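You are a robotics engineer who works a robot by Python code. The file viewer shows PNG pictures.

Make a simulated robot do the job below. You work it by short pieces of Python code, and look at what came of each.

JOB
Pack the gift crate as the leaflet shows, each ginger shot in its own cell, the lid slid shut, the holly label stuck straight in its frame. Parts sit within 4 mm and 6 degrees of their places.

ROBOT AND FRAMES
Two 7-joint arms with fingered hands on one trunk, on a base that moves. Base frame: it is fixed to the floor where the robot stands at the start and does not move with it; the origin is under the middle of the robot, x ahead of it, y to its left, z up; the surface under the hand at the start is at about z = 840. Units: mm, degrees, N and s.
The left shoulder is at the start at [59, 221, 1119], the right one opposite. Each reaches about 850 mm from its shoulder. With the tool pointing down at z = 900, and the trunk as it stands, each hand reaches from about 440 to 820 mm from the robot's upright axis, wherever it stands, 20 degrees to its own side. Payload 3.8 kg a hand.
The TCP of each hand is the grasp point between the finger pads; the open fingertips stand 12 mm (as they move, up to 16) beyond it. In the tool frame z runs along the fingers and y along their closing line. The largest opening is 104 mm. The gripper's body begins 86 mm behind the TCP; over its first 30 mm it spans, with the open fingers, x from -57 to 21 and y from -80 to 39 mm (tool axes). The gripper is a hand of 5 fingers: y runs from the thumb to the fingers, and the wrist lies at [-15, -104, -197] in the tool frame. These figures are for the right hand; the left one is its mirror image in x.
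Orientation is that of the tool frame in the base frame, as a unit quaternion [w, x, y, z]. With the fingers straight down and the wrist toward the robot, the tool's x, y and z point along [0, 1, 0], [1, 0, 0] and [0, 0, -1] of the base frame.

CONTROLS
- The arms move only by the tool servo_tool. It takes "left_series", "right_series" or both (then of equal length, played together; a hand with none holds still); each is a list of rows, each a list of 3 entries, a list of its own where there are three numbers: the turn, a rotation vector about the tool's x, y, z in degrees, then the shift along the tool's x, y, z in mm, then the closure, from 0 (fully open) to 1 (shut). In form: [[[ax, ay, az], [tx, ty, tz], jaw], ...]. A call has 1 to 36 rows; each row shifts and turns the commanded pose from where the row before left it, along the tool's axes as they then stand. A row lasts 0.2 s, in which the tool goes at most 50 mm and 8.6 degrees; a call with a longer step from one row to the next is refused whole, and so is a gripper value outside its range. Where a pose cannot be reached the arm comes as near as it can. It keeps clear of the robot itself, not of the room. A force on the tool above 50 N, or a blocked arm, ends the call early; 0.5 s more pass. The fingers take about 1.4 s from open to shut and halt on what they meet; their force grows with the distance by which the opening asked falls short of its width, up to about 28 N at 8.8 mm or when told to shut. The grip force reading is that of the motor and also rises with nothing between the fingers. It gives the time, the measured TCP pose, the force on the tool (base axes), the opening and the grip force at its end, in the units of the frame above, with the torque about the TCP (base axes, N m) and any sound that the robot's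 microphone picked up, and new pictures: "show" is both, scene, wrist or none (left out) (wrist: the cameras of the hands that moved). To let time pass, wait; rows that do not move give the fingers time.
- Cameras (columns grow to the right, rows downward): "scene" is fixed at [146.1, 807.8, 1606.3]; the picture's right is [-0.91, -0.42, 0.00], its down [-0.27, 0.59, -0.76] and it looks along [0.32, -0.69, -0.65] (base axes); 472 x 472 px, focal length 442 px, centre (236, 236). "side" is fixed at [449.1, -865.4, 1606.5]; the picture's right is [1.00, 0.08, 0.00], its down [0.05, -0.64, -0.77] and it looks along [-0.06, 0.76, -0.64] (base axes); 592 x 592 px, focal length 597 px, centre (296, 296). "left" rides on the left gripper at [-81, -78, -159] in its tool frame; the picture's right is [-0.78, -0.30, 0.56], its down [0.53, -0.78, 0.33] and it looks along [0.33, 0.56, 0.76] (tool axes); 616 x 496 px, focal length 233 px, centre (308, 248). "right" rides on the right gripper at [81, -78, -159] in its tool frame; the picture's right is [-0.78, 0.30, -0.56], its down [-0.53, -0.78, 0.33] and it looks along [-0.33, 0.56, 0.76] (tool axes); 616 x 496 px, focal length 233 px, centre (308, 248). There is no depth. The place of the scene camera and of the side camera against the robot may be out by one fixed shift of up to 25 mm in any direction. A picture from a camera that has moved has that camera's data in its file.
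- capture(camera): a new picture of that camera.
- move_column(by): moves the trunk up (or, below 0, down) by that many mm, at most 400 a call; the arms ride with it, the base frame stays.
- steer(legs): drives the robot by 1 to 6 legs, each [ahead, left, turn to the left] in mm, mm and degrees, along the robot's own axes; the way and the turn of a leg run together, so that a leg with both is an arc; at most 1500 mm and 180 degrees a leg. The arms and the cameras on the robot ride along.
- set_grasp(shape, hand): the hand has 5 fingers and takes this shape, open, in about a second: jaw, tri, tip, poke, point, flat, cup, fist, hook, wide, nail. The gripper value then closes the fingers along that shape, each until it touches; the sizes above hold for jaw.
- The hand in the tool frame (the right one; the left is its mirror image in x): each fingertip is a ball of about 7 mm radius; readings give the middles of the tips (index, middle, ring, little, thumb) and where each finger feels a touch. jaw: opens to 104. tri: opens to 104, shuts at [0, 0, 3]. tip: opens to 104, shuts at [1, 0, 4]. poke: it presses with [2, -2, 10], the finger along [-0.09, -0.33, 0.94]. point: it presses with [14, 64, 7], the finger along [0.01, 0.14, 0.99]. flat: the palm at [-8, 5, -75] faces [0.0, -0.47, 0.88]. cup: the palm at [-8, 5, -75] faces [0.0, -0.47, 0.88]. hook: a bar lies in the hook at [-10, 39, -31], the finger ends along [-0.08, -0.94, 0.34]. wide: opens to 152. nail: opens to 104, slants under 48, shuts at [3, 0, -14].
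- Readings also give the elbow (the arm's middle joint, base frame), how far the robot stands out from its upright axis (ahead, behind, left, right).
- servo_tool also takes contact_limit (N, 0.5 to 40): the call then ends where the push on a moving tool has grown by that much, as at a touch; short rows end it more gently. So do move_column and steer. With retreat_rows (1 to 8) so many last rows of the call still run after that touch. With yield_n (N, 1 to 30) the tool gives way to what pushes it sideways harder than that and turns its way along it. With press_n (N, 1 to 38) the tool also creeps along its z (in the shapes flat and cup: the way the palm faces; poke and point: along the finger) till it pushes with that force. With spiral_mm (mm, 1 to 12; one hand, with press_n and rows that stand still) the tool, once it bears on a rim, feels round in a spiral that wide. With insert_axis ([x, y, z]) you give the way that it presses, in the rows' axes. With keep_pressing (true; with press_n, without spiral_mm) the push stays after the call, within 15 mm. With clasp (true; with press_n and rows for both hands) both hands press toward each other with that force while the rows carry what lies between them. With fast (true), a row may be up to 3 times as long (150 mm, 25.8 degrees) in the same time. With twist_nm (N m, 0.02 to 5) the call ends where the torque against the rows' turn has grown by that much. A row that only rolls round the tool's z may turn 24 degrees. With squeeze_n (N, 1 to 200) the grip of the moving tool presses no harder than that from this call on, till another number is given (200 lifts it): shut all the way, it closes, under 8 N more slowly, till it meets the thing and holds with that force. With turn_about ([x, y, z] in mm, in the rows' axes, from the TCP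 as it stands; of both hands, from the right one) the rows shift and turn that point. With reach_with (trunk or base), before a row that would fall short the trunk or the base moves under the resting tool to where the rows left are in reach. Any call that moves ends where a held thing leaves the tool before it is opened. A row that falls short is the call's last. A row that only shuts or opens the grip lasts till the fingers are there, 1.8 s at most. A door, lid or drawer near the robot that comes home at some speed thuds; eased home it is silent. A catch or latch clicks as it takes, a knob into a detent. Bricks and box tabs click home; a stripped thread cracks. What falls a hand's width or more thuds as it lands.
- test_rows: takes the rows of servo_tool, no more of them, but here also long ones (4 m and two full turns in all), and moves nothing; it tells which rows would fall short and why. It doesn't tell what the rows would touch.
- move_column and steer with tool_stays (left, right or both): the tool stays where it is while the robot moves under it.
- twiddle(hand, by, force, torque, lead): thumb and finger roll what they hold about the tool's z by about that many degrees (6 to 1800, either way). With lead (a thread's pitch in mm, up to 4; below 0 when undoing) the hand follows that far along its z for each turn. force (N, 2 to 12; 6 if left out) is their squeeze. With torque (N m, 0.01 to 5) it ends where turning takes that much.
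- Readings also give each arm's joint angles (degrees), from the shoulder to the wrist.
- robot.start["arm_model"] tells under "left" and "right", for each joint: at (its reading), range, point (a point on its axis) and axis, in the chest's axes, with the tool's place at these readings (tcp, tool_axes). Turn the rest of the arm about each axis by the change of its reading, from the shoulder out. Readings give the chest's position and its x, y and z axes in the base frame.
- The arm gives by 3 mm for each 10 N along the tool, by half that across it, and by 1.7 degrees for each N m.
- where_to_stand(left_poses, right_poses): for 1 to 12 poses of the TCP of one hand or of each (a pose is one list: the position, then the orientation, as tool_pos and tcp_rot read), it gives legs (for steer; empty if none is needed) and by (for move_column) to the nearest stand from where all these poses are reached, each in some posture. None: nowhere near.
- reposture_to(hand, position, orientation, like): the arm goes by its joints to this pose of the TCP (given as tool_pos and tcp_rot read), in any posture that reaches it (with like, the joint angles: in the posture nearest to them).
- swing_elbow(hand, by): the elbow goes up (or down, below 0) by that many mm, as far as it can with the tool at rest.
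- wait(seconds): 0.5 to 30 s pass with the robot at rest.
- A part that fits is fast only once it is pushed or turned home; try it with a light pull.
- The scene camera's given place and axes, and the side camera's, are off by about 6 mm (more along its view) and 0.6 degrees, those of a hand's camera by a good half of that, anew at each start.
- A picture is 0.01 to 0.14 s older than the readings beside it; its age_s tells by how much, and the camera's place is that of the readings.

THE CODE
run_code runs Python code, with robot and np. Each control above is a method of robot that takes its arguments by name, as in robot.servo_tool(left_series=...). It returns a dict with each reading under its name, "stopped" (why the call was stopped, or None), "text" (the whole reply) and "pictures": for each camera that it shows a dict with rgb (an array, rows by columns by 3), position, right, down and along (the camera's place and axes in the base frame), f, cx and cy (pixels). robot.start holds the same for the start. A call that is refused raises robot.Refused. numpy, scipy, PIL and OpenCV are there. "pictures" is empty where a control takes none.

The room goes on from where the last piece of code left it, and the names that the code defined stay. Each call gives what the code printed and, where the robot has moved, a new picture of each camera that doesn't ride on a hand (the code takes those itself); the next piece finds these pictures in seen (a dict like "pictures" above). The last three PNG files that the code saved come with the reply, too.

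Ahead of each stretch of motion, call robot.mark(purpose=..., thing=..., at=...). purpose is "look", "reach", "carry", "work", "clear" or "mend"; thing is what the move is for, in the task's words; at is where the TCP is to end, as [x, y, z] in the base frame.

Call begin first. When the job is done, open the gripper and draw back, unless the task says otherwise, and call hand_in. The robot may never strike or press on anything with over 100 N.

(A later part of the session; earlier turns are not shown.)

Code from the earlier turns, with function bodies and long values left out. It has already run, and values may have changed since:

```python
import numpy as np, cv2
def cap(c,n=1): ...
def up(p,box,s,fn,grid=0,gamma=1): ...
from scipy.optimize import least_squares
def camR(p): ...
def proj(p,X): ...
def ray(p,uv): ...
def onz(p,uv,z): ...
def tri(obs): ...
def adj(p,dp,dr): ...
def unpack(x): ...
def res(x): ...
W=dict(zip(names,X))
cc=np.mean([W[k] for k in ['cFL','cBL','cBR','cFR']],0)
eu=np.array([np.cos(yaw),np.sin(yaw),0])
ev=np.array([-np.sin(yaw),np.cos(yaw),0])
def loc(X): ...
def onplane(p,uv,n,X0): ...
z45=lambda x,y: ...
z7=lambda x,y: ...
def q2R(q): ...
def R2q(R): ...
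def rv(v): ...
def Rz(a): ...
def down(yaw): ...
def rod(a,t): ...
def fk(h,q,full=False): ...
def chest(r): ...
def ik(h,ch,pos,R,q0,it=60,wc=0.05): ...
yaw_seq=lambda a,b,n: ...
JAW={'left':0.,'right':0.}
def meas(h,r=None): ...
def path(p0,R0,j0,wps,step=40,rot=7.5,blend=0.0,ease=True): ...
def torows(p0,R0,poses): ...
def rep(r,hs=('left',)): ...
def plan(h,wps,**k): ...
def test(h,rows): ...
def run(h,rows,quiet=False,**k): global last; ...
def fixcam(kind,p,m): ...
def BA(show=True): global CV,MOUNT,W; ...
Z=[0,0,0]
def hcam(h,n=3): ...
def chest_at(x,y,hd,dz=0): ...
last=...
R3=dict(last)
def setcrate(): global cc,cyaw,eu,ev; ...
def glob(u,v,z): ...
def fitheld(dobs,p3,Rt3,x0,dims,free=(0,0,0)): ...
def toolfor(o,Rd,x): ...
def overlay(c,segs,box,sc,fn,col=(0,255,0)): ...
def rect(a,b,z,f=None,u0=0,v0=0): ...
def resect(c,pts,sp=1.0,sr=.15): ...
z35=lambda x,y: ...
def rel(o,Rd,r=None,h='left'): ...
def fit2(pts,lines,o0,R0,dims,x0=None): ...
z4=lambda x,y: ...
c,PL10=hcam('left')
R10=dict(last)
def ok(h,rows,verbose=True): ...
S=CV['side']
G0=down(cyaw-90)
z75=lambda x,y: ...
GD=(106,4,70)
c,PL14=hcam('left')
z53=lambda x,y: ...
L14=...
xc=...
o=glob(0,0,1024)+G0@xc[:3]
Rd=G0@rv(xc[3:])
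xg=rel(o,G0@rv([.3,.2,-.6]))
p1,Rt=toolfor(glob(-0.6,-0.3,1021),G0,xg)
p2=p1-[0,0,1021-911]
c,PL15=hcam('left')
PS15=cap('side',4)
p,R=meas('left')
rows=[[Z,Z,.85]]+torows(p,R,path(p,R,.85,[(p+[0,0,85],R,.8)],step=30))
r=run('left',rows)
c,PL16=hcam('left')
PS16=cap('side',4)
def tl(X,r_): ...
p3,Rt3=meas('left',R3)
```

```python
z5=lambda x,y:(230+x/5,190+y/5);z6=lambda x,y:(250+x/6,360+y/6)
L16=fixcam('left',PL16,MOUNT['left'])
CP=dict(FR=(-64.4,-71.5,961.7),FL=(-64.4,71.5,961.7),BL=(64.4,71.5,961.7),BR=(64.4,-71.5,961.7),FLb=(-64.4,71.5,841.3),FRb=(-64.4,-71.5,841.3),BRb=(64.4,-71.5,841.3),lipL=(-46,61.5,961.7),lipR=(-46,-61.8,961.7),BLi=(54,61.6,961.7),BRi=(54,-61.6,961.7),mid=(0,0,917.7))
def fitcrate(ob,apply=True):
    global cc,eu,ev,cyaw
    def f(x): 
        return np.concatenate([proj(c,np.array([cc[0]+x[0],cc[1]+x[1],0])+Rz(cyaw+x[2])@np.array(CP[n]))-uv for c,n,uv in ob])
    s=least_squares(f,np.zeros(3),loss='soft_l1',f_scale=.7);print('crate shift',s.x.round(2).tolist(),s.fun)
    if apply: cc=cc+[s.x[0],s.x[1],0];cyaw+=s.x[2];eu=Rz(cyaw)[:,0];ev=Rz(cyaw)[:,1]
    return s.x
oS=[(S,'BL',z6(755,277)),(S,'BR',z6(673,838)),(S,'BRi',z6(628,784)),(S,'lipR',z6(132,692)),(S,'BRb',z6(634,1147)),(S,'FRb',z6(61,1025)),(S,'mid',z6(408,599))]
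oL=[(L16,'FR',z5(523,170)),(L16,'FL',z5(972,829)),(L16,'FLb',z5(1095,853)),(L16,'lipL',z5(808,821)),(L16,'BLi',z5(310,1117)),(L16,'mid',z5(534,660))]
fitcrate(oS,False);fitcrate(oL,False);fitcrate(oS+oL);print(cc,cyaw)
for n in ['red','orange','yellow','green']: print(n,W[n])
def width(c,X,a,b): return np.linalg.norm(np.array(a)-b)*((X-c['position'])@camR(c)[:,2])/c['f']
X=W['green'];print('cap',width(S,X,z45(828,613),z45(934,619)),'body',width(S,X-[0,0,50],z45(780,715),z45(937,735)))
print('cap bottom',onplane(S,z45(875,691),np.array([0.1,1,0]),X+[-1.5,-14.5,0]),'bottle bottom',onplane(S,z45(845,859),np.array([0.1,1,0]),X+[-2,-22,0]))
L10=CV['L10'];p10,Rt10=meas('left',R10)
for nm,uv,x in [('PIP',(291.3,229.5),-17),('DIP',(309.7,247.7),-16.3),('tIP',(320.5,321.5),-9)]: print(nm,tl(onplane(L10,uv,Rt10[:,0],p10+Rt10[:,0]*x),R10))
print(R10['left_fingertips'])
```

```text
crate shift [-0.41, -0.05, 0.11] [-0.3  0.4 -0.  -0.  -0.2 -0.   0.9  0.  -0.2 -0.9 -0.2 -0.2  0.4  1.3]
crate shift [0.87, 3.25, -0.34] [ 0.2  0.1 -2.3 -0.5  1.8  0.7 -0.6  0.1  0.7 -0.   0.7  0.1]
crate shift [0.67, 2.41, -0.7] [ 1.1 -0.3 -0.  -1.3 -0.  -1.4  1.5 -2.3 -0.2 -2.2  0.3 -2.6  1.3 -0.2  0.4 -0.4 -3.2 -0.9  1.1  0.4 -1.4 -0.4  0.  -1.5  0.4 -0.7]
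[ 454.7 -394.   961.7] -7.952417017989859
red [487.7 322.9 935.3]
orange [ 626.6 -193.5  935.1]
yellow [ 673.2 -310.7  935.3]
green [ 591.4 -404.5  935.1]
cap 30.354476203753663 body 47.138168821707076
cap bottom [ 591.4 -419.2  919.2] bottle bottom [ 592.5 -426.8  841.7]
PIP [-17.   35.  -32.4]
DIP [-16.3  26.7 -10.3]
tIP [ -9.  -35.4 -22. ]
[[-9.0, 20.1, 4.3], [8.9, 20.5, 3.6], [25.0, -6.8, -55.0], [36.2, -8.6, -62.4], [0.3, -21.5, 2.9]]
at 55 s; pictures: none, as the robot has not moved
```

```python
fitcrate(oS);print(cc,cyaw)
def handpts(w,shape='tip'):
    d=(w-27.3)/2;pts=[]
    def chain(P_):
        for a,b in zip(P_[:-1],P_[1:]):
            for t in np.linspace(0,1,6): pts.append(np.array(a)*(1-t)+np.array(b)*t)
    if shape=='tip':
        chain([(-1,20.3+d,4,7),(-3,26.7+d,-10.3,8),(-6,35+d*.9,-32.4,9),(-12,30,-75,10)])
        chain([(10,-5,-50,7),(9,22,-42,9),(8,30,-80,10)])
    else:
        chain([(-9,20.3+d,4,7),(-8.5,26.7+d,-10.3,8),(-9,35+d*.9,-32.4,9),(-12,30,-75,10)])
        chain([(9,20.3+d,4,7),(9,28+d,-10.3,8),(9,38+d*.9,-32.4,9),(8,33,-75,10)])
    chain([(0,-21.3-d,3,7.5),(0,-35-d,-22,9.5),(0,-44-d*.7,-50,13),(0,-45,-90,16)])
    chain([(25,-6,-53,7),(27,20,-45,9),(28,28,-80,10)]);chain([(37,-8,-57,7),(43,14,-52,9),(46,22,-85,10)])
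    return np.array(pts)
BOXES=[((-64.4,-71.5,840),(-54,71.5,948.5)),((54,-71.5,840),(64.4,71.5,961.7)),((-46,61.6,840),(64,71.5,961.7)),((-46,-71.5,840),(64,-61.6,961.7)),((-64.4,61.6,840),(64,71.5,948.5)),((-64.4,-71.5,840),(64,-61.6,948.5)),((-64.4,66.5,840),(64,71.5,961.7)),((-64.4,-71.5,840),(64,-66.5,961.7))]
CELL=dict(green=(28,31.8),orange=(28,-31.8),red=(-28,31.8),yellow=(-28,-31.8))
def boxd(X,lo,hi): return np.linalg.norm(np.maximum(np.maximum(lo-X,X-hi),0),axis=1)
def gripR(yaw,al,la): return down(yaw)@rv([al,0,0])@rv([0,la,0])
def clear(cell,yaw,al,la,shape='tip',w=35,dep=7,others=None):
    H=handpts(w,shape);R=gripR(yaw,al,la);o=np.r_[CELL[cell],941.5-dep]-R@[0,0,3.5]
    X=o+H[:,:3]@R.T;m=min((boxd(X,np.array(lo),np.array(hi))-H[:,3]).min() for lo,hi in BOXES)
    for k in (CELL if others is None else others):
        if k!=cell:
            d=np.hypot(np.maximum(np.linalg.norm(X[:,:2]-CELL[k],axis=1)-15.2,0),np.maximum(X[:,2]-941.5,0))-H[:,3];m=min(m,d.min())
    return m
for cell in CELL:
  for shape in ['tip','tri']:
    best=[]
    for yaw in range(-160,50,5):
        b=max((clear(cell,yaw,al,la,shape)-0.03*abs(la)-.05*abs(al),yaw,al,la) for al in (-12,-6,0,6,12) for la in (-40,-30,-20,-10,0,10,20,30,40));best.append(b)
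    loc_=[b for i,b in enumerate(best) if b[0]>=max(x[0] for x in best[max(0,i-3):i+4])]
    print(cell,shape,[(round(clear(cell,*b[1:],shape),1),)+b[1:] for b in loc_])
print(gripR(0,0,30)[:,2],gripR(0,12,0)[:,2])
```

```text
crate shift [-1.08, -2.46, 0.8] [-0.3  0.4 -0.  -0.  -0.2 -0.   0.9  0.  -0.2 -0.9 -0.2 -0.2  0.4  1.3]
[ 453.6 -396.4  961.7] -7.150521675113858
green tip [(np.float64(-3.1), -130, 12, 0), (np.float64(2.5), -45, 6, 30), (np.float64(-1.0), 45, -12, -20)]
green tri [(np.float64(-3.1), -130, 12, 0), (np.float64(-1.6), -50, -6, 40), (np.float64(-8.3), 5, 6, 0), (np.float64(-7.8), 45, -12, 0)]
orange tip [(np.float64(3.3), -125, -6, 30), (np.float64(-0.0), -50, -12, -10), (np.float64(0.5), 45, -6, -40)]
orange tri [(np.float64(0.1), -130, -6, 40), (np.float64(-6.0), -70, -12, -10), (np.float64(-8.6), -15, 0, 0), (np.float64(-8.3), 5, 6, 0), (np.float64(-2.0), 45, -12, -40)]
red tip [(np.float64(0.7), -130, 6, -30), (np.float64(-1.4), -45, 12, 0), (np.float64(0.7), 45, 0, 40)]
red tri [(np.float64(-1.6), -130, -6, -40), (np.float64(-1.4), -45, 12, 0), (np.float64(-0.6), 45, -6, 40)]
yellow tip [(np.float64(1.0), -125, -12, 0), (np.float64(2.1), -55, -12, -30), (np.float64(-1.4), 45, 12, 0)]
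yellow tri [(np.float64(-5.4), -125, -12, 10), (np.float64(-0.5), -50, -6, -30), (np.float64(-1.4), 45, 12, 0)]
[ 0.   0.5 -0.9] [-0.2  0.  -1. ]
at 55 s; pictures: none, as the robot has not moved
```

```python
CH=chest(last);qn=np.array(last['left_joint angles'])
order=['yellow','red','orange','green'];GR={}
for i,cell in enumerate(order):
    cand=sorted(((clear(cell,yaw,al,la,'tip',33.5,7,order[:i])-0.04*abs(la)-.08*abs(al),yaw,al,la) for yaw in range(-150,20,5) for al in (-12,-8,-4,0,4,8,12) for la in range(-40,41,5)),reverse=True)
    n=0
    for sc,yaw,al,la in cand[:150]:
        u,v=CELL[cell];R=gripR(yaw+cyaw,al,la)
        q,e,m,el=ik('left',CH,glob(u,v,938),R,qn,it=30)
        if e<1 and m>12 and q[3]>35:
            print(cell,yaw,al,la,round(clear(cell,yaw,al,la,'tip',33.5,7,order[:i]),1),q.round(),el.round());n+=1
            GR.setdefault(cell,(yaw,al,la))
            if n>3:break
```

```text
yellow -55 -12 -35 3.3 [ 58.  29. -60.  85.  83. -41.  11.] [ 360.   62. 1048.]
yellow -50 -4 -35 2.5 [ 63.  28. -64.  85.  78. -46.  25.] [ 369.   55. 1065.]
yellow -50 0 -35 2.1 [ 65.  27. -65.  82.  79. -49.  26.] [ 371.   45. 1071.]
yellow -55 -12 -30 2.7 [ 61.  30. -64.  88.  76. -41.  17.] [ 366.   64. 1059.]
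red -55 12 15 -0.3 [ 86.  22. -87.  92.  56. -77.  33.] [ 391.    5. 1154.]
red -45 12 0 -1.0 [ 83.  26. -82.  91.  62. -74.  43.] [ 393.   25. 1143.]
red -50 12 5 -0.9 [ 84.  24. -84.  91.  61. -75.  38.] [ 393.   18. 1147.]
red -50 12 10 -0.7 [ 86.  23. -86.  91.  58. -77.  38.] [ 392.    9. 1153.]
orange -125 -4 35 3.9 [ 66.  24. -63.  79.  84. -49. -75.] [ 371.   32. 1073.]
orange -125 0 40 3.8 [ 67.  26. -66.  83.  77. -45. -72.] [ 374.   40. 1077.]
orange -125 -4 30 3.5 [ 67.  21. -62.  74.  86. -55. -75.] [ 371.   17. 1079.]
orange -125 -8 35 4.0 [ 63.  24. -60.  78.  87. -49. -78.] [ 367.   35. 1063.]
green -45 4 30 3.0 [ 84.  17. -89.  86.  37. -83.  39.] [ 382.  -21. 1144.]
green -45 0 35 2.8 [ 82.  16. -89.  89.  28. -86.  41.] [ 380.  -22. 1133.]
green -45 4 35 2.9 [ 85.  14. -91.  86.  34. -85.  39.] [ 379.  -31. 1144.]
green -45 0 30 2.4 [ 82.  18. -88.  90.  31. -83.  42.] [ 383.  -11. 1133.]
at 55 s; pictures: none, as the robot has not moved
```

```python
GR=dict(yellow=(-50,-4,-33),red=(-55,12,15),orange=(-125,-3,30),green=(-45,3,30))
PY=dict(yellow=-15,red=-20,orange=-100,green=-60)
MID=np.array([-.5,-.5,3.5])
def pickpose(n,X=None,dep=7):
    R=gripR(PY[n],*GR[n][1:]);X=W[n] if X is None else X
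    return X-[0,0,dep]-R@MID,R
g,Rg=pickpose('yellow')
robot.mark(purpose='reach',thing='yellow ginger shot',at=g.tolist())
last=robot.set_grasp(shape='tip',hand='left');JAW['left']=0;print(last['left_fingertips'])
rows=plan('left',[([560,-340,1020],gripR(-55,-2,-16),.4),(g+[-15,0,70],Rg,.52),(g+[0,0,38],Rg,.52)],blend=1.5)
if ok('left',rows):
    r=run('left',rows);print(r['left_fingertips'])
    c,PLy=hcam('left');Ry=dict(last);up(PLy,(220,180,440,400),5.5,'a.png',10);print(proj(c,W['yellow']))
    up(cap('side',3),(400,330,540,480),7,'b.png',10)
```

```text
[[-1.2, 57.7, 2.9], [9.1, -4.1, -46.3], [24.6, -6.6, -55.9], [36.7, -8.3, -62.2], [0.4, -58.2, 1.6]]
15 every row is in reach
t 59.4 stopped None {}
left [ 675.3 -305.4  972.8] yaw -15.2 z [ -8.3 -53.6 -84. ] F [0.5, 0.2, 0.7] M [0.03, -0.02, 0.0] w 49.8 g 0.1 q [ 74.  39. -68.  70.  63. -42.  56.] el [391.2, 94.7, 1122.0]
[[0.3, 30.4, 4.1], [8.9, -4.0, -48.3], [24.6, -6.6, -55.9], [36.7, -8.3, -62.2], [-1.0, -34.2, 3.1]]
[319.9 305.8]
at 59 s; pictures: scene, side, a.png, b.png
```

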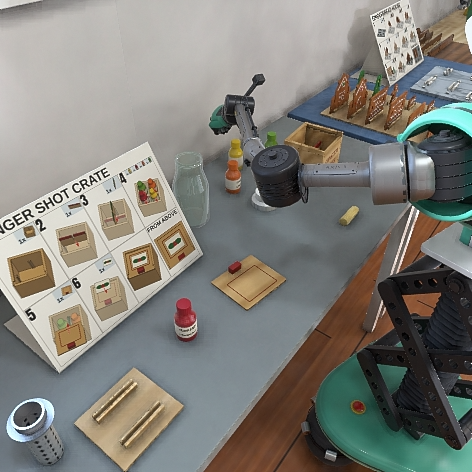

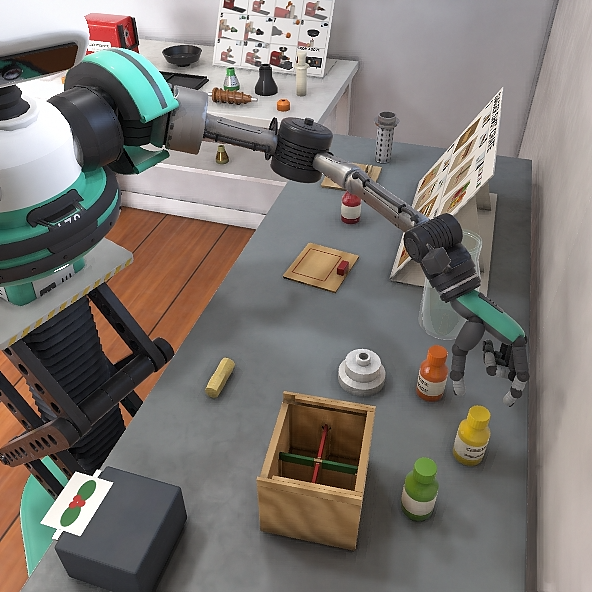

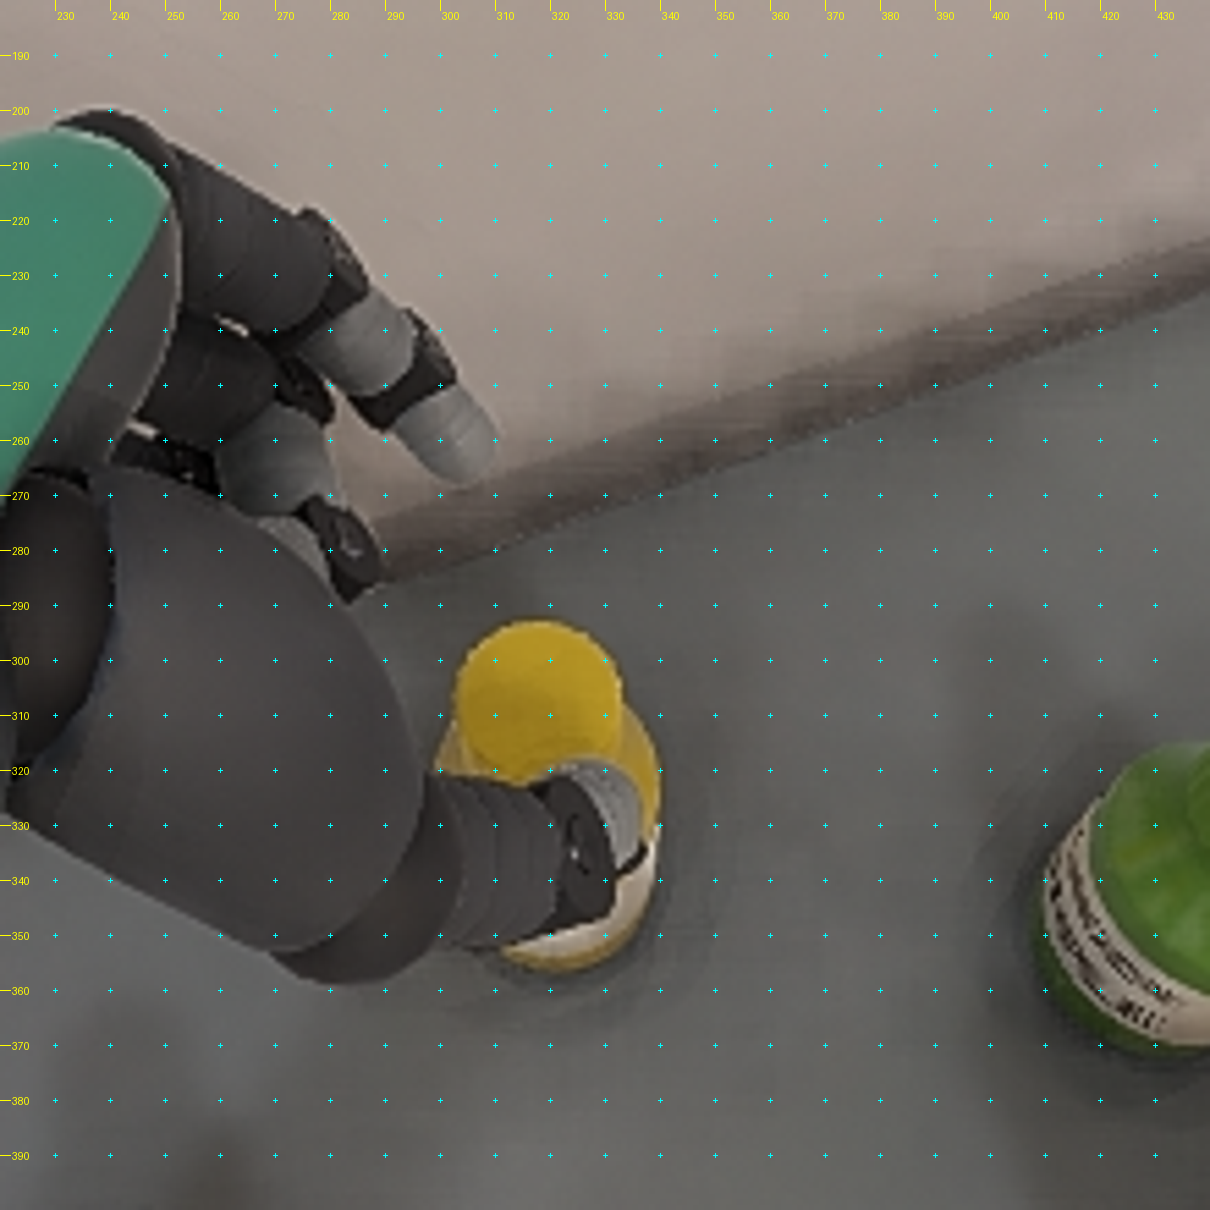

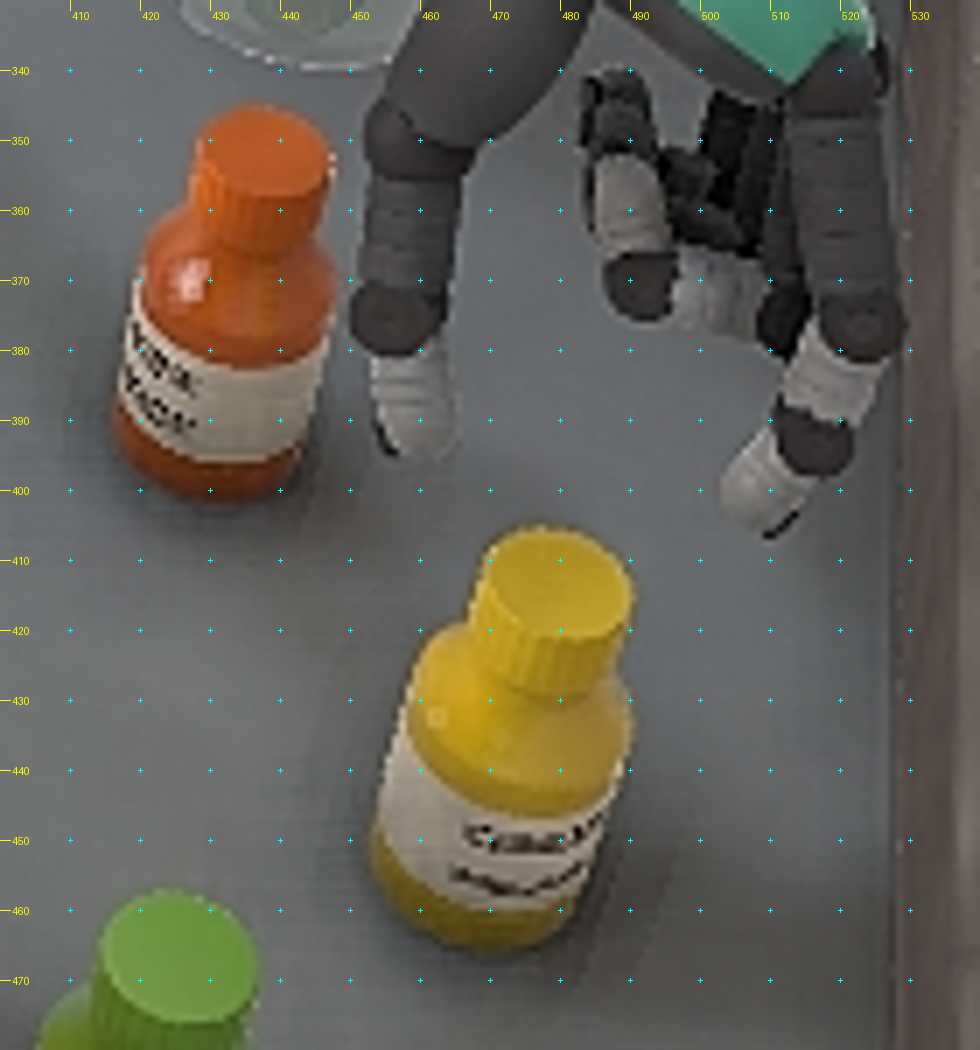

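```python
Xy=onz(c,(317.7,307),935.3);print(Xy)
MID=np.array([-.3,-1.5,3.5])
g,Rg=pickpose('yellow',Xy)
r=run('left',plan('left',[(g,Rg,.56)],step=16));p,R=meas('left');print(g,p-g)
c,_=hcam('left');up(c,(260,220,380,360),8,'a.png',10)
T=np.array(r['left_fingertips']);print(T[[0,4]],proj(c,Xy),proj(c,p+R@(T[0]+T[4])/2+[0,0,7]))
```

```text
[ 673.3 -308.3  935.3]
t 60.7 stopped None {}
left [ 673.5 -308.4  928.8] yaw -14.7 z [ -8.6 -54.5 -83.4] F [0.0, 0.4, 0.1] M [0.01, 0.0, 0.0] w 45.5 g 0.0 q [ 70.  37. -68.  67.  61. -37.  56.] el [384.3, 90.9, 1102.3]
[ 675.1 -306.5  931.2] [-1.6 -1.9 -2.4]
[[  0.3  29.5   4.2]
 [  0.4 -30.5   2.8]] [310.4 285.7] [312.6 286.8]
at 61 s; pictures: scene, side, a.png
```

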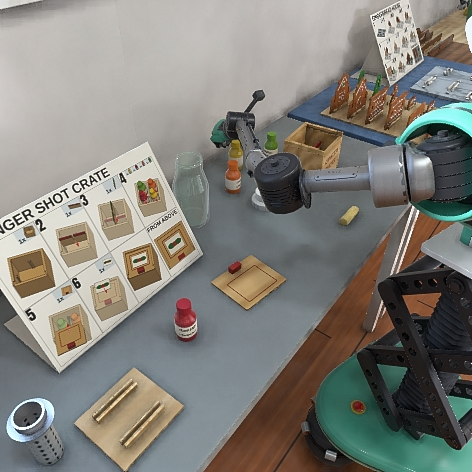

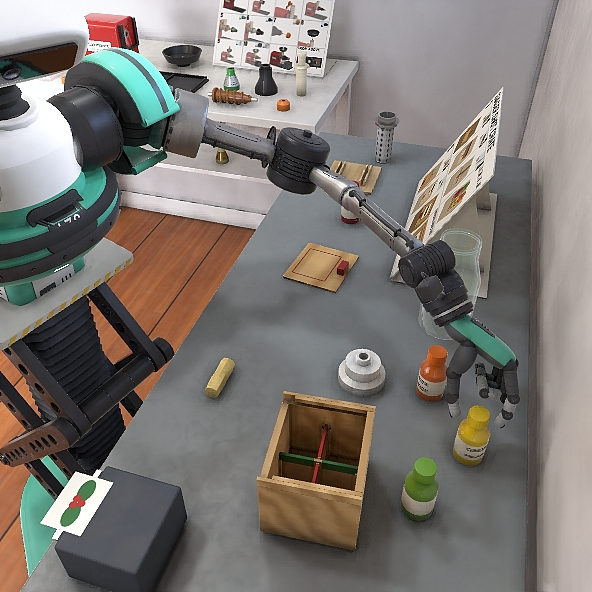

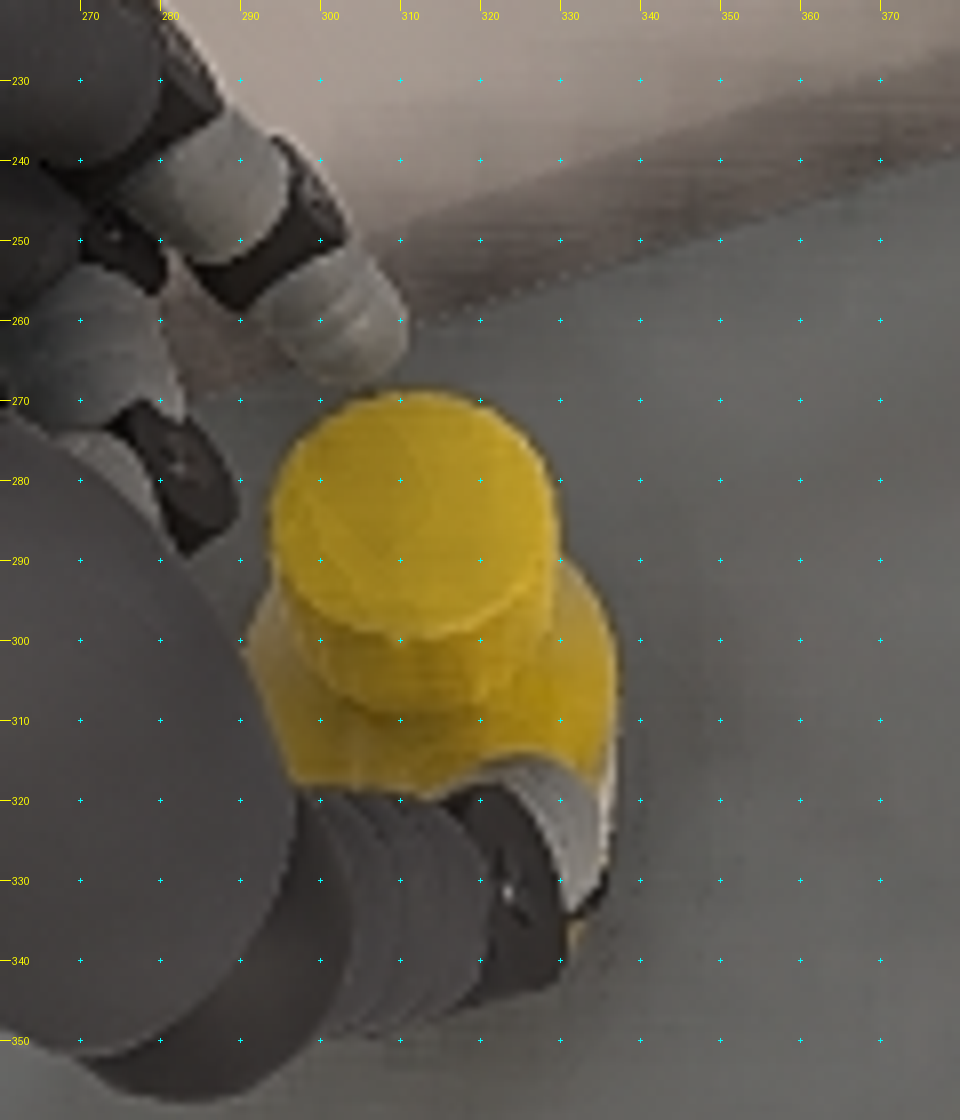

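```python
Xy=onz(c,(311.7,284.2),935.3);print(Xy)
MID=np.array([.3,-.5,3.5])
g,Rg=pickpose('yellow',Xy);p,R=meas('left');print(g-p)
rows=torows(p,R,[(g,R,.62)])+[[Z,Z,1.0],[Z,Z,1.0]]
r=run('left',rows,squeeze_n=8);print(r['left_touch'],r['left_fingertips'])
c,_=hcam('left');up(c,(260,220,380,360),8,'a.png',10)
up(cap('side',3),(420,350,540,480),7,'b.png',10)
```

```text
[ 673.9 -309.9  935.3]
[1.1 0.  2.6]
t 63.0 stopped None {}
left [ 674.6 -308.5  933. ] yaw -14.7 z [ -8.6 -54.5 -83.4] F [-0.5, 0.0, 0.1] M [0.0, 0.04, 0.02] w 26.9 g 8.2 q [ 71.  37. -68.  67.  61. -37.  56.] el [384.8, 91.5, 1105.6]
[[0.1, 14.3, 3.0], None, None, None, [1.1, -13.8, 2.6]] [[-0.7, 18.0, 4.0], [9.4, -3.3, -54.0], [25.0, -7.2, -63.6], [36.0, -6.9, -68.5], [0.7, -19.8, 1.9]]
at 63 s; pictures: scene, side, a.png, b.png
```

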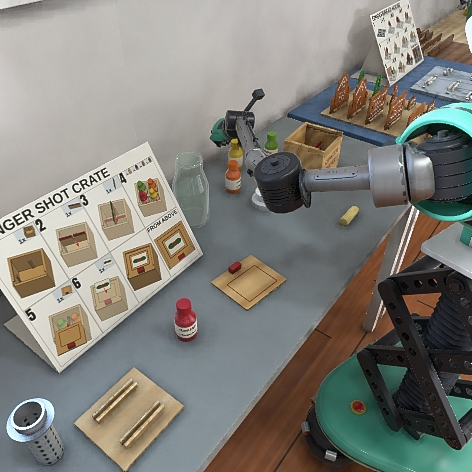

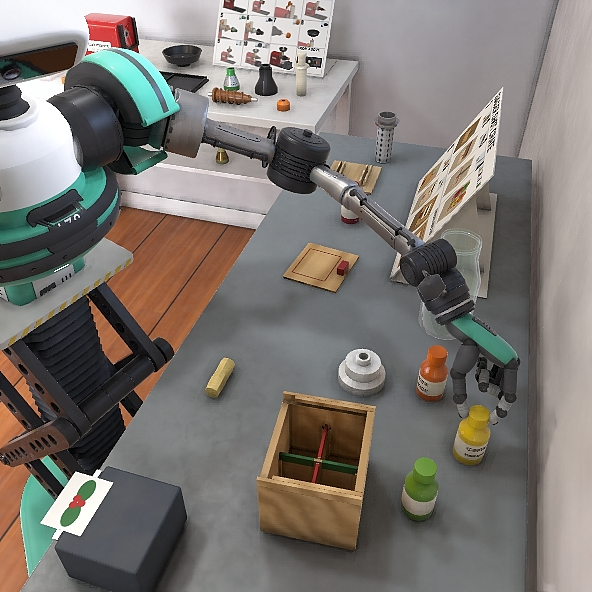

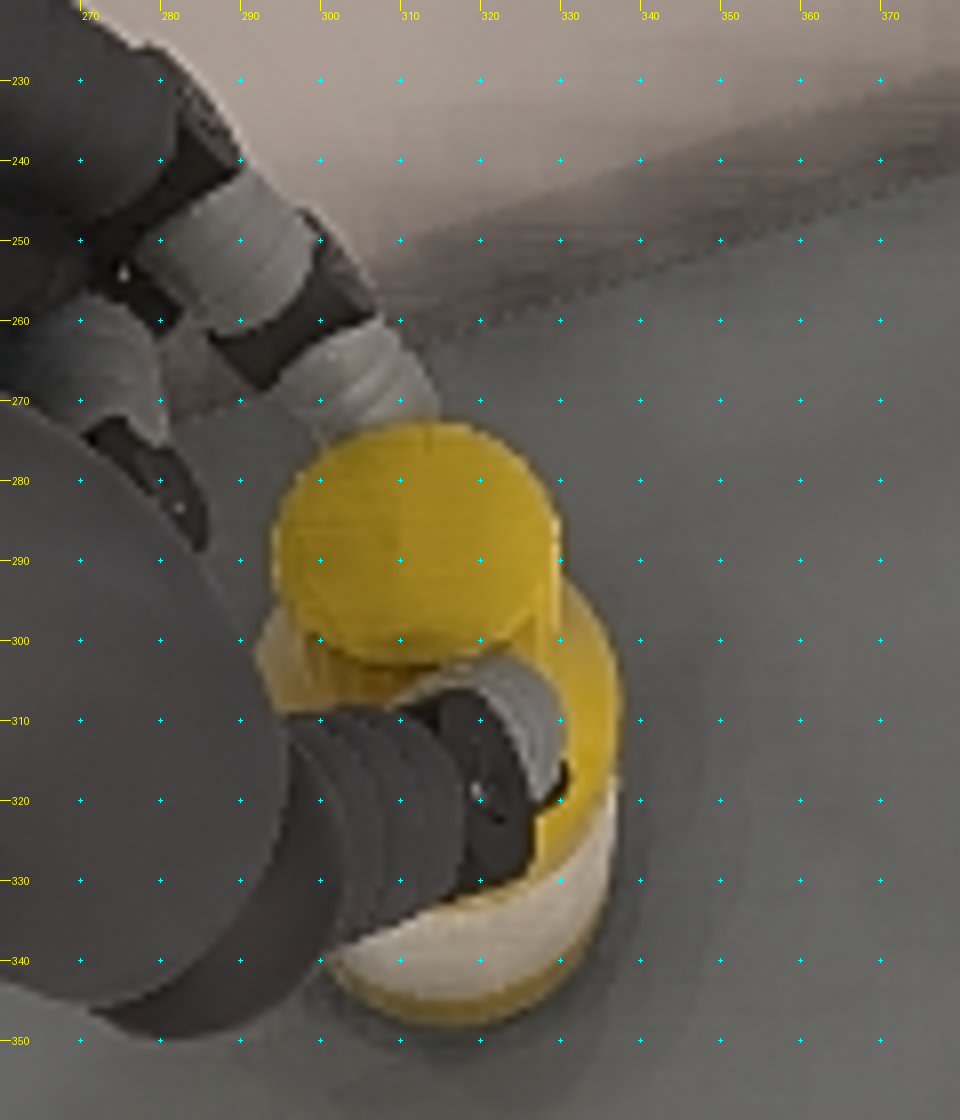

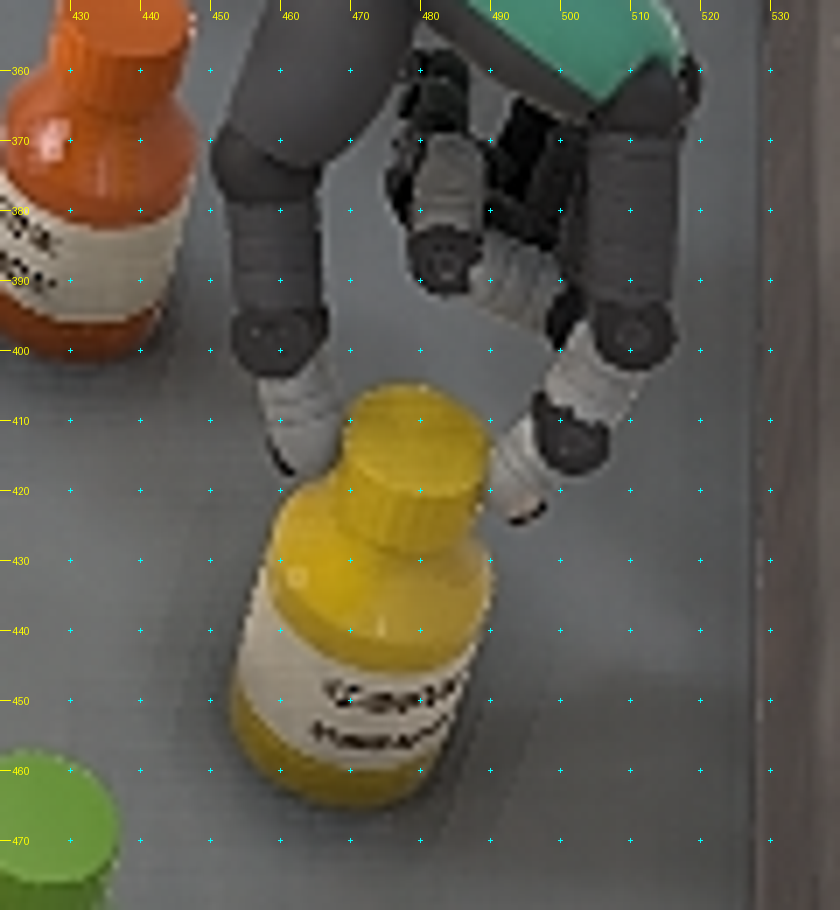

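```python
p,R=meas('left');RyG=dict(last)
xb_y=R.T@(onz(c,(311.8,287.8),935.3)-p);print(xb_y)
robot.mark(purpose='carry',thing='yellow ginger shot',at=glob(*CELL['yellow'],938).tolist())
r=run('left',plan('left',[(p+[0,0,25],R,1)],step=10));print(r['left_touch'],r['left_fingertips'])
c,_=hcam('left');up(c,(260,220,380,360),8,'a.png',10)
up(cap('side',3),(420,340,540,470),7,'b.png',10)
```

```text
[-2.  -0.6 -1.5]
t 64.3 stopped None {}
left [ 673.1 -308.7  959. ] yaw -14.6 z [ -8.4 -54.6 -83.3] F [0.2, 0.3, -1.2] M [0.03, -0.01, -0.01] w 26.8 g 7.7 q [ 72.  38. -67.  69.  61. -40.  56.] el [387.5, 94.7, 1111.3]
[[0.3, 13.6, 2.5], None, None, None, [1.1, -14.8, 2.1]] [[-0.4, 17.6, 3.1], [7.4, -2.1, -58.6], [24.4, -3.6, -65.9], [37.8, -4.9, -70.0], [0.7, -19.8, 1.9]]
at 64 s; pictures: scene, side, a.png, b.png
```

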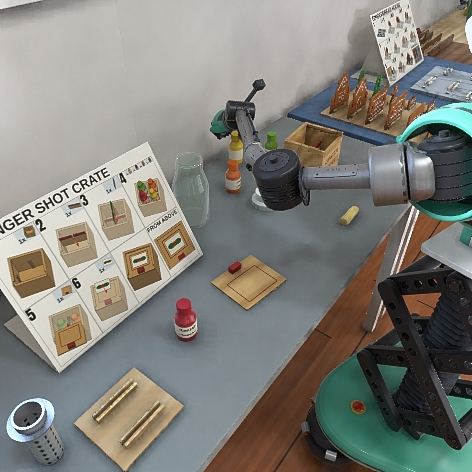

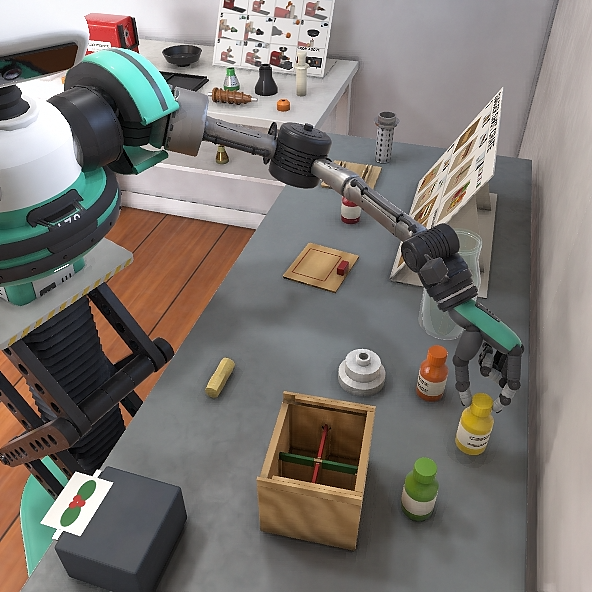

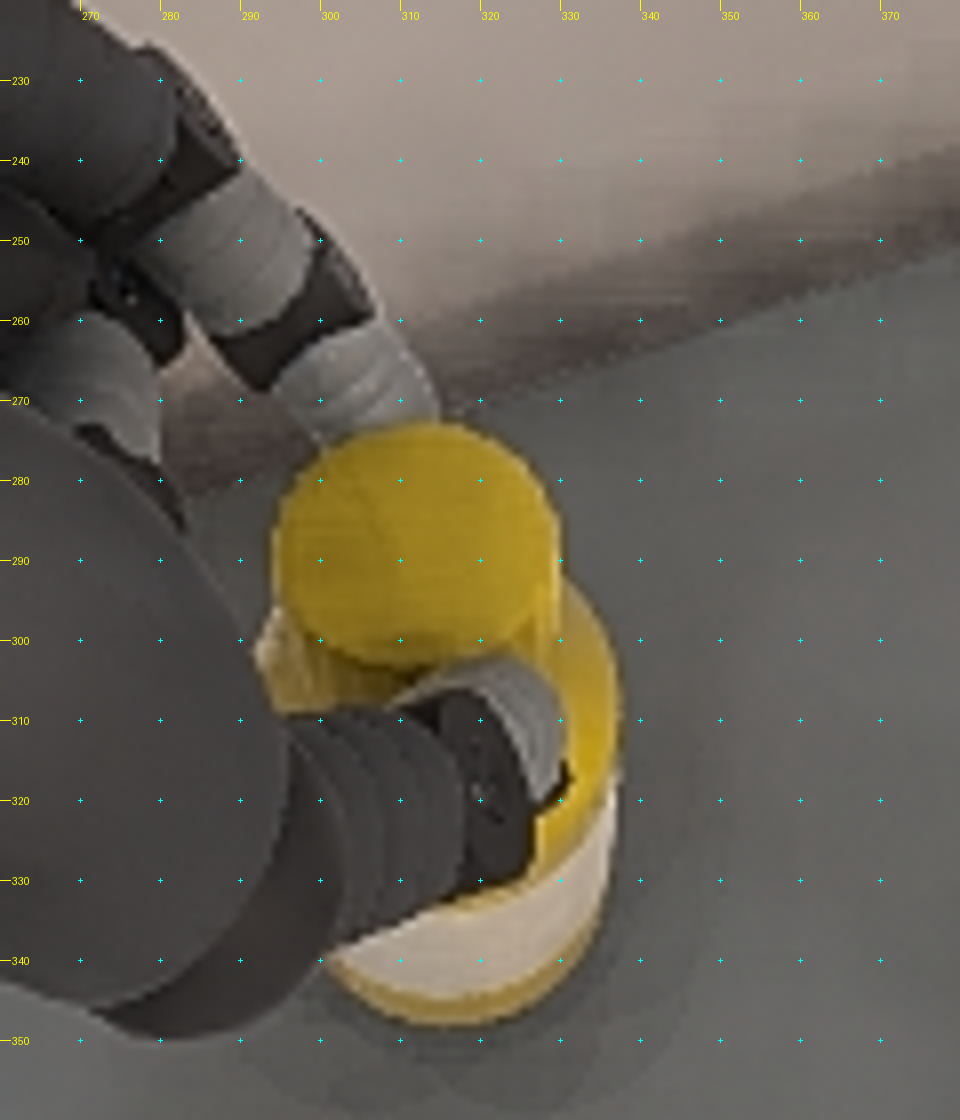

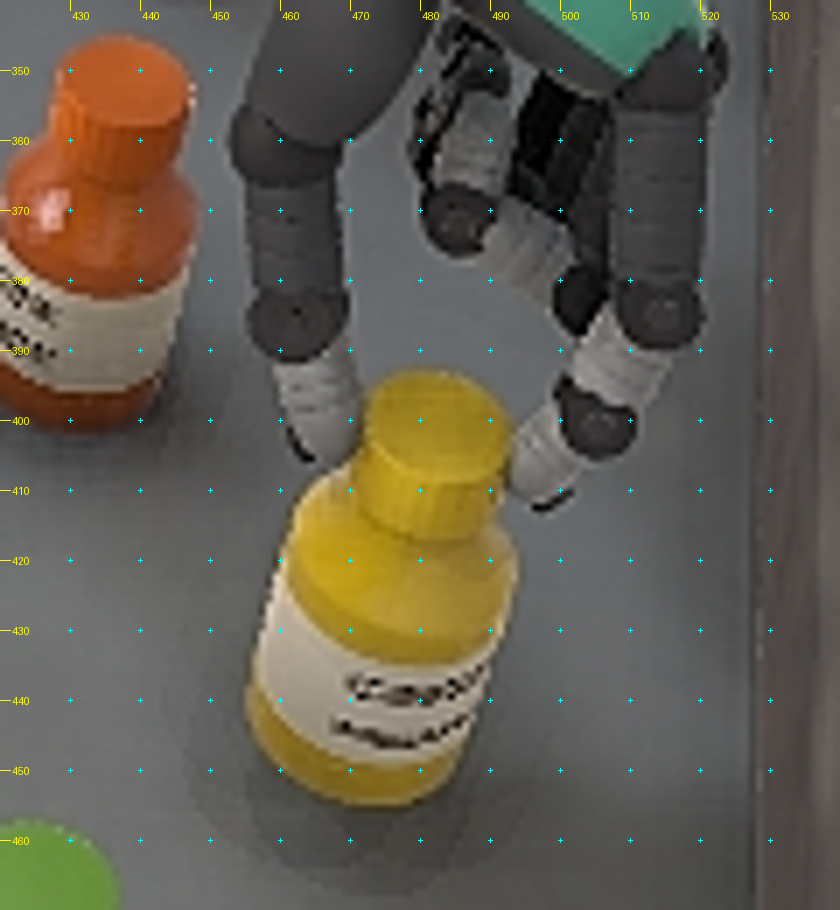

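```python
def placepose(n,xb,Rpick,ztop,du=0,dv=0,off=np.zeros(3)):
    y0=np.degrees(np.arctan2(Rpick[1,1],Rpick[0,1]))
    R=Rz(GR[n][0]+cyaw-y0)@Rpick;u,v=CELL[n]
    return glob(u+du,v+dv,ztop)-R@xb+off,R
Rp=meas('left',RyG)[1]
pt,Rt=placepose('yellow',xb_y,Rp,1063);p,R=meas('left')
rows=plan('left',[(np.r_[p[:2]+[-15,-3],1080],Rz(-8)@Rp,1),(pt+[30,8,18],Rz(4)@Rt,1),(pt,Rt,1)],step=32,blend=1.0)
def look(n,box=(240,220,470,440),sc=5.2):
    global PLx,PSx,Lx,Rx
    Lx,PLx=hcam('left');Rx=dict(last);PSx=cap('side',4)
    up(PLx,box,sc,'a.png',10,gamma=.8);up(PSx,(240,350,400,520),7,'b.png',10,gamma=.8)
if ok('left',rows):
    r=run('left',rows);print(pt,r['left_touch']);look('yellow')
```

```text
14 every row is in reach
t 67.7 stopped None {}
left [ 423.5 -424.1 1060.1] yaw -57.5 z [-43.5 -34.1 -83.3] F [0.0, 0.5, -1.4] M [0.01, 0.04, 0.03] w 25.0 g 7.7 q [ 78.  30. -66.  89.  83. -54.  34.] el [395.5, 52.5, 1130.4]
[ 422.9 -424.7 1060.7] [[0.7, 14.1, 3.2], None, None, None, [0.8, -15.5, 3.0]]
at 68 s; pictures: scene, side, a.png, b.png
```

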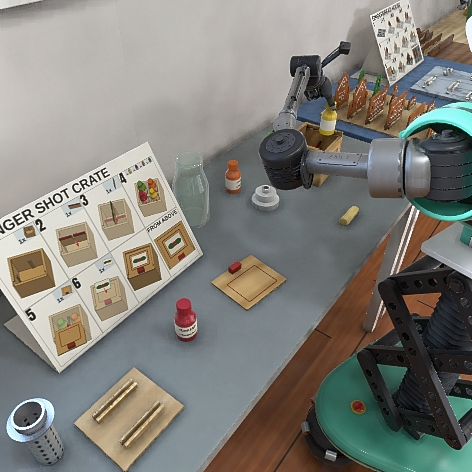

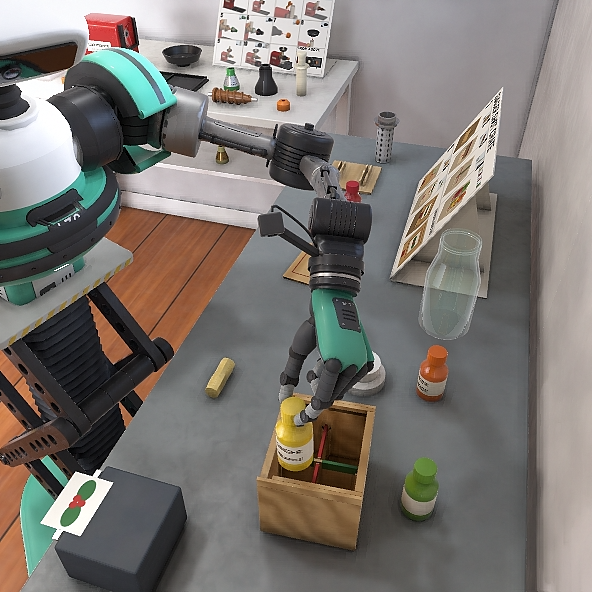

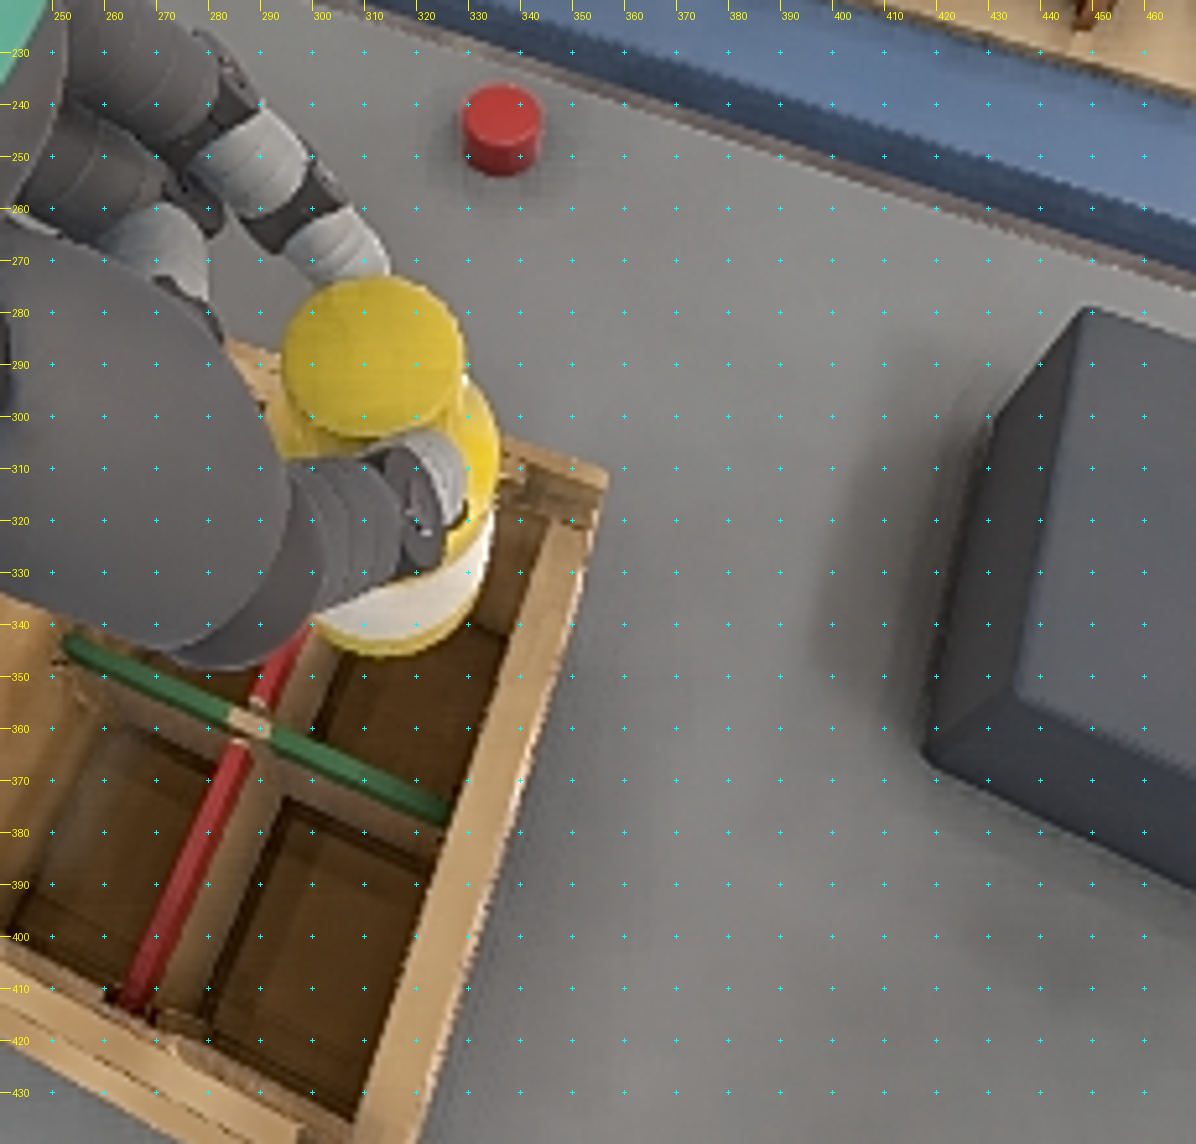

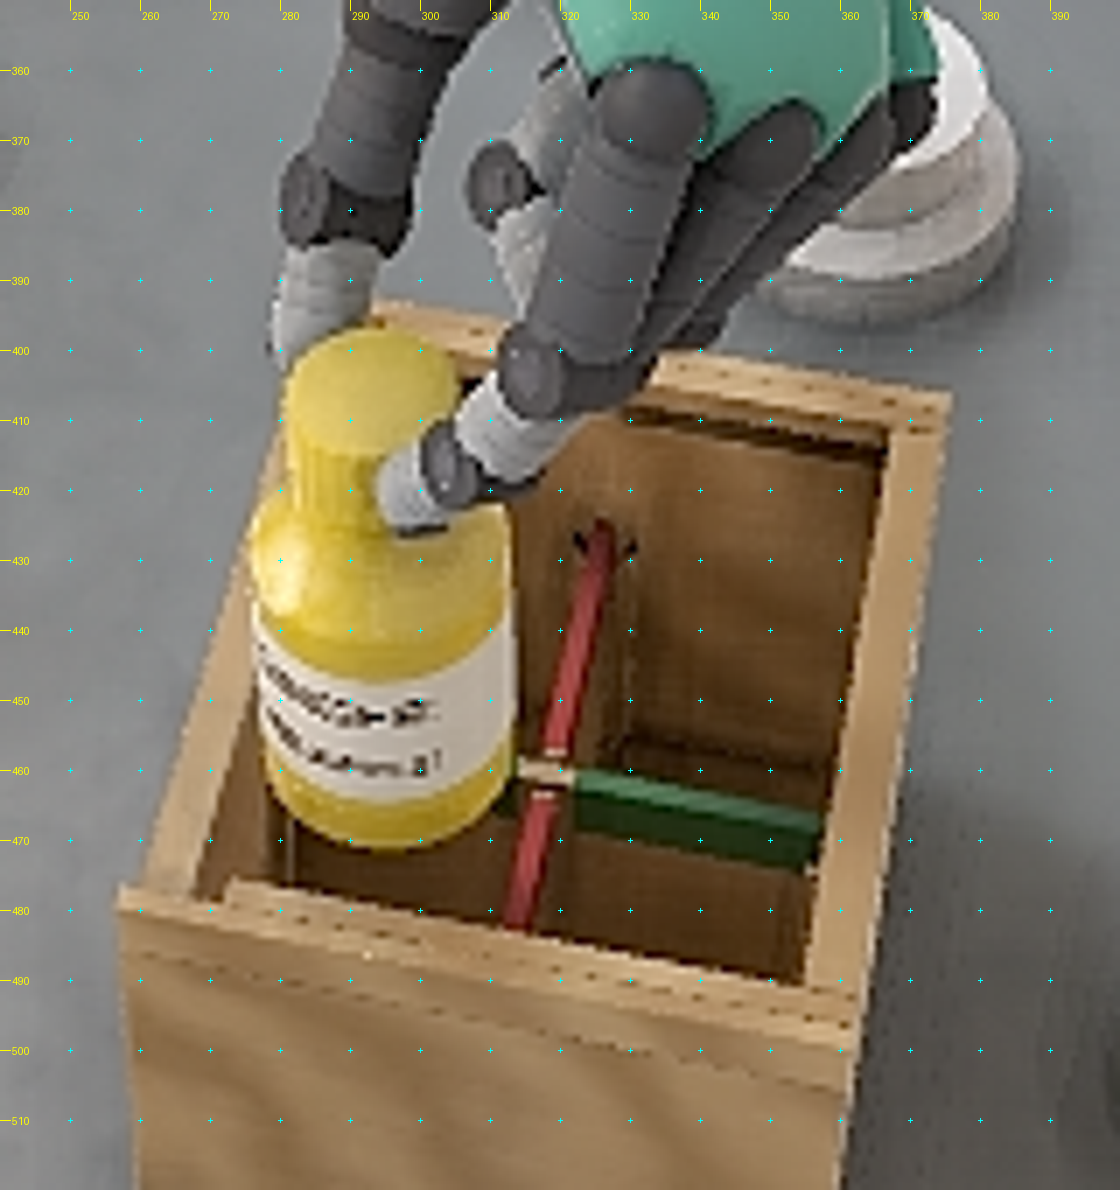

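```python
BH,BRad=93.5,22.6
def fitbottle(tops,rims,X0):
    th=np.linspace(0,2*np.pi,361)
    def geo(x):
        Rb=rv([x[3],x[4],0]);b=x[:3]+Rb@[0,0,-BH];return Rb,b
    def f(x):
        Rb,b=geo(x);r=[]
        for c,uv in tops: r+=list(proj(c,x[:3])-uv)
        ring=b+(Rb@np.array([BRad*np.cos(th),BRad*np.sin(th),0*th])).T
        for c,uv in rims:
            q=proj(c,ring);d=np.linalg.norm(q-uv,axis=1);i=min(np.argmin(d),359);t=q[i+1]-q[i];t/=np.linalg.norm(t);e=uv-q[i];r.append(t[0]*e[1]-t[1]*e[0])
        return np.array(r+[x[3]/20,x[4]/20])
    s=least_squares(f,np.r_[X0,0,0],diff_step=1e-4);Rb,b=geo(s.x)
    print('top',loc(s.x[:3]),'foot',loc(b),'tilt',s.x[3:],'res',s.fun[:-2]);return s.x[:3],b,Rb
def G(n): return glob(*CP[n])
z52=lambda x,y:(240+x/5.2,220+y/5.2);z7s=lambda x,y:(240+x/7,350+y/7)
Lr=resect(Lx,[(G('FR'),z52(608,472)),(G('mid'),z52(249,722)),(G('lipL'),z52(299,1128)),(glob(0,61,917.7),z52(127,1009)),(glob(53,0,917.7),z52(63,638))],2,.2)
top,foot,Rb=fitbottle([(Lr,z52(372,356)),(S,z7s(373,389))],[(Lr,z52(382,658)),(Lr,z52(455,627)),(Lr,z52(325,635)),(S,z7s(388,851)),(S,z7s(288,800)),(S,z7s(484,808))],glob(-28,-32,1063))
p,R=meas('left');print(loc(p+R@xb_y))
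```

```text
resect [-1.35, -2.22, -0.11, -0.0, -0.05, -0.04] [ 0.3  0.2 -0.1 -0.   0.7 -1.2 -0.2  0.3 -0.6  0.1]
top [ -27.2  -31.6 1063. ] foot [-23.5 -34.2 969.6] tilt [-1.9 -2.1] res [-0.  -0.4 -0.1 -0.7  0.1 -0.2 -0.8  0.1 -0.9 -0.7]
[ -27.5  -31.2 1062.4]
at 68 s; pictures: none, as the robot has not moved
```

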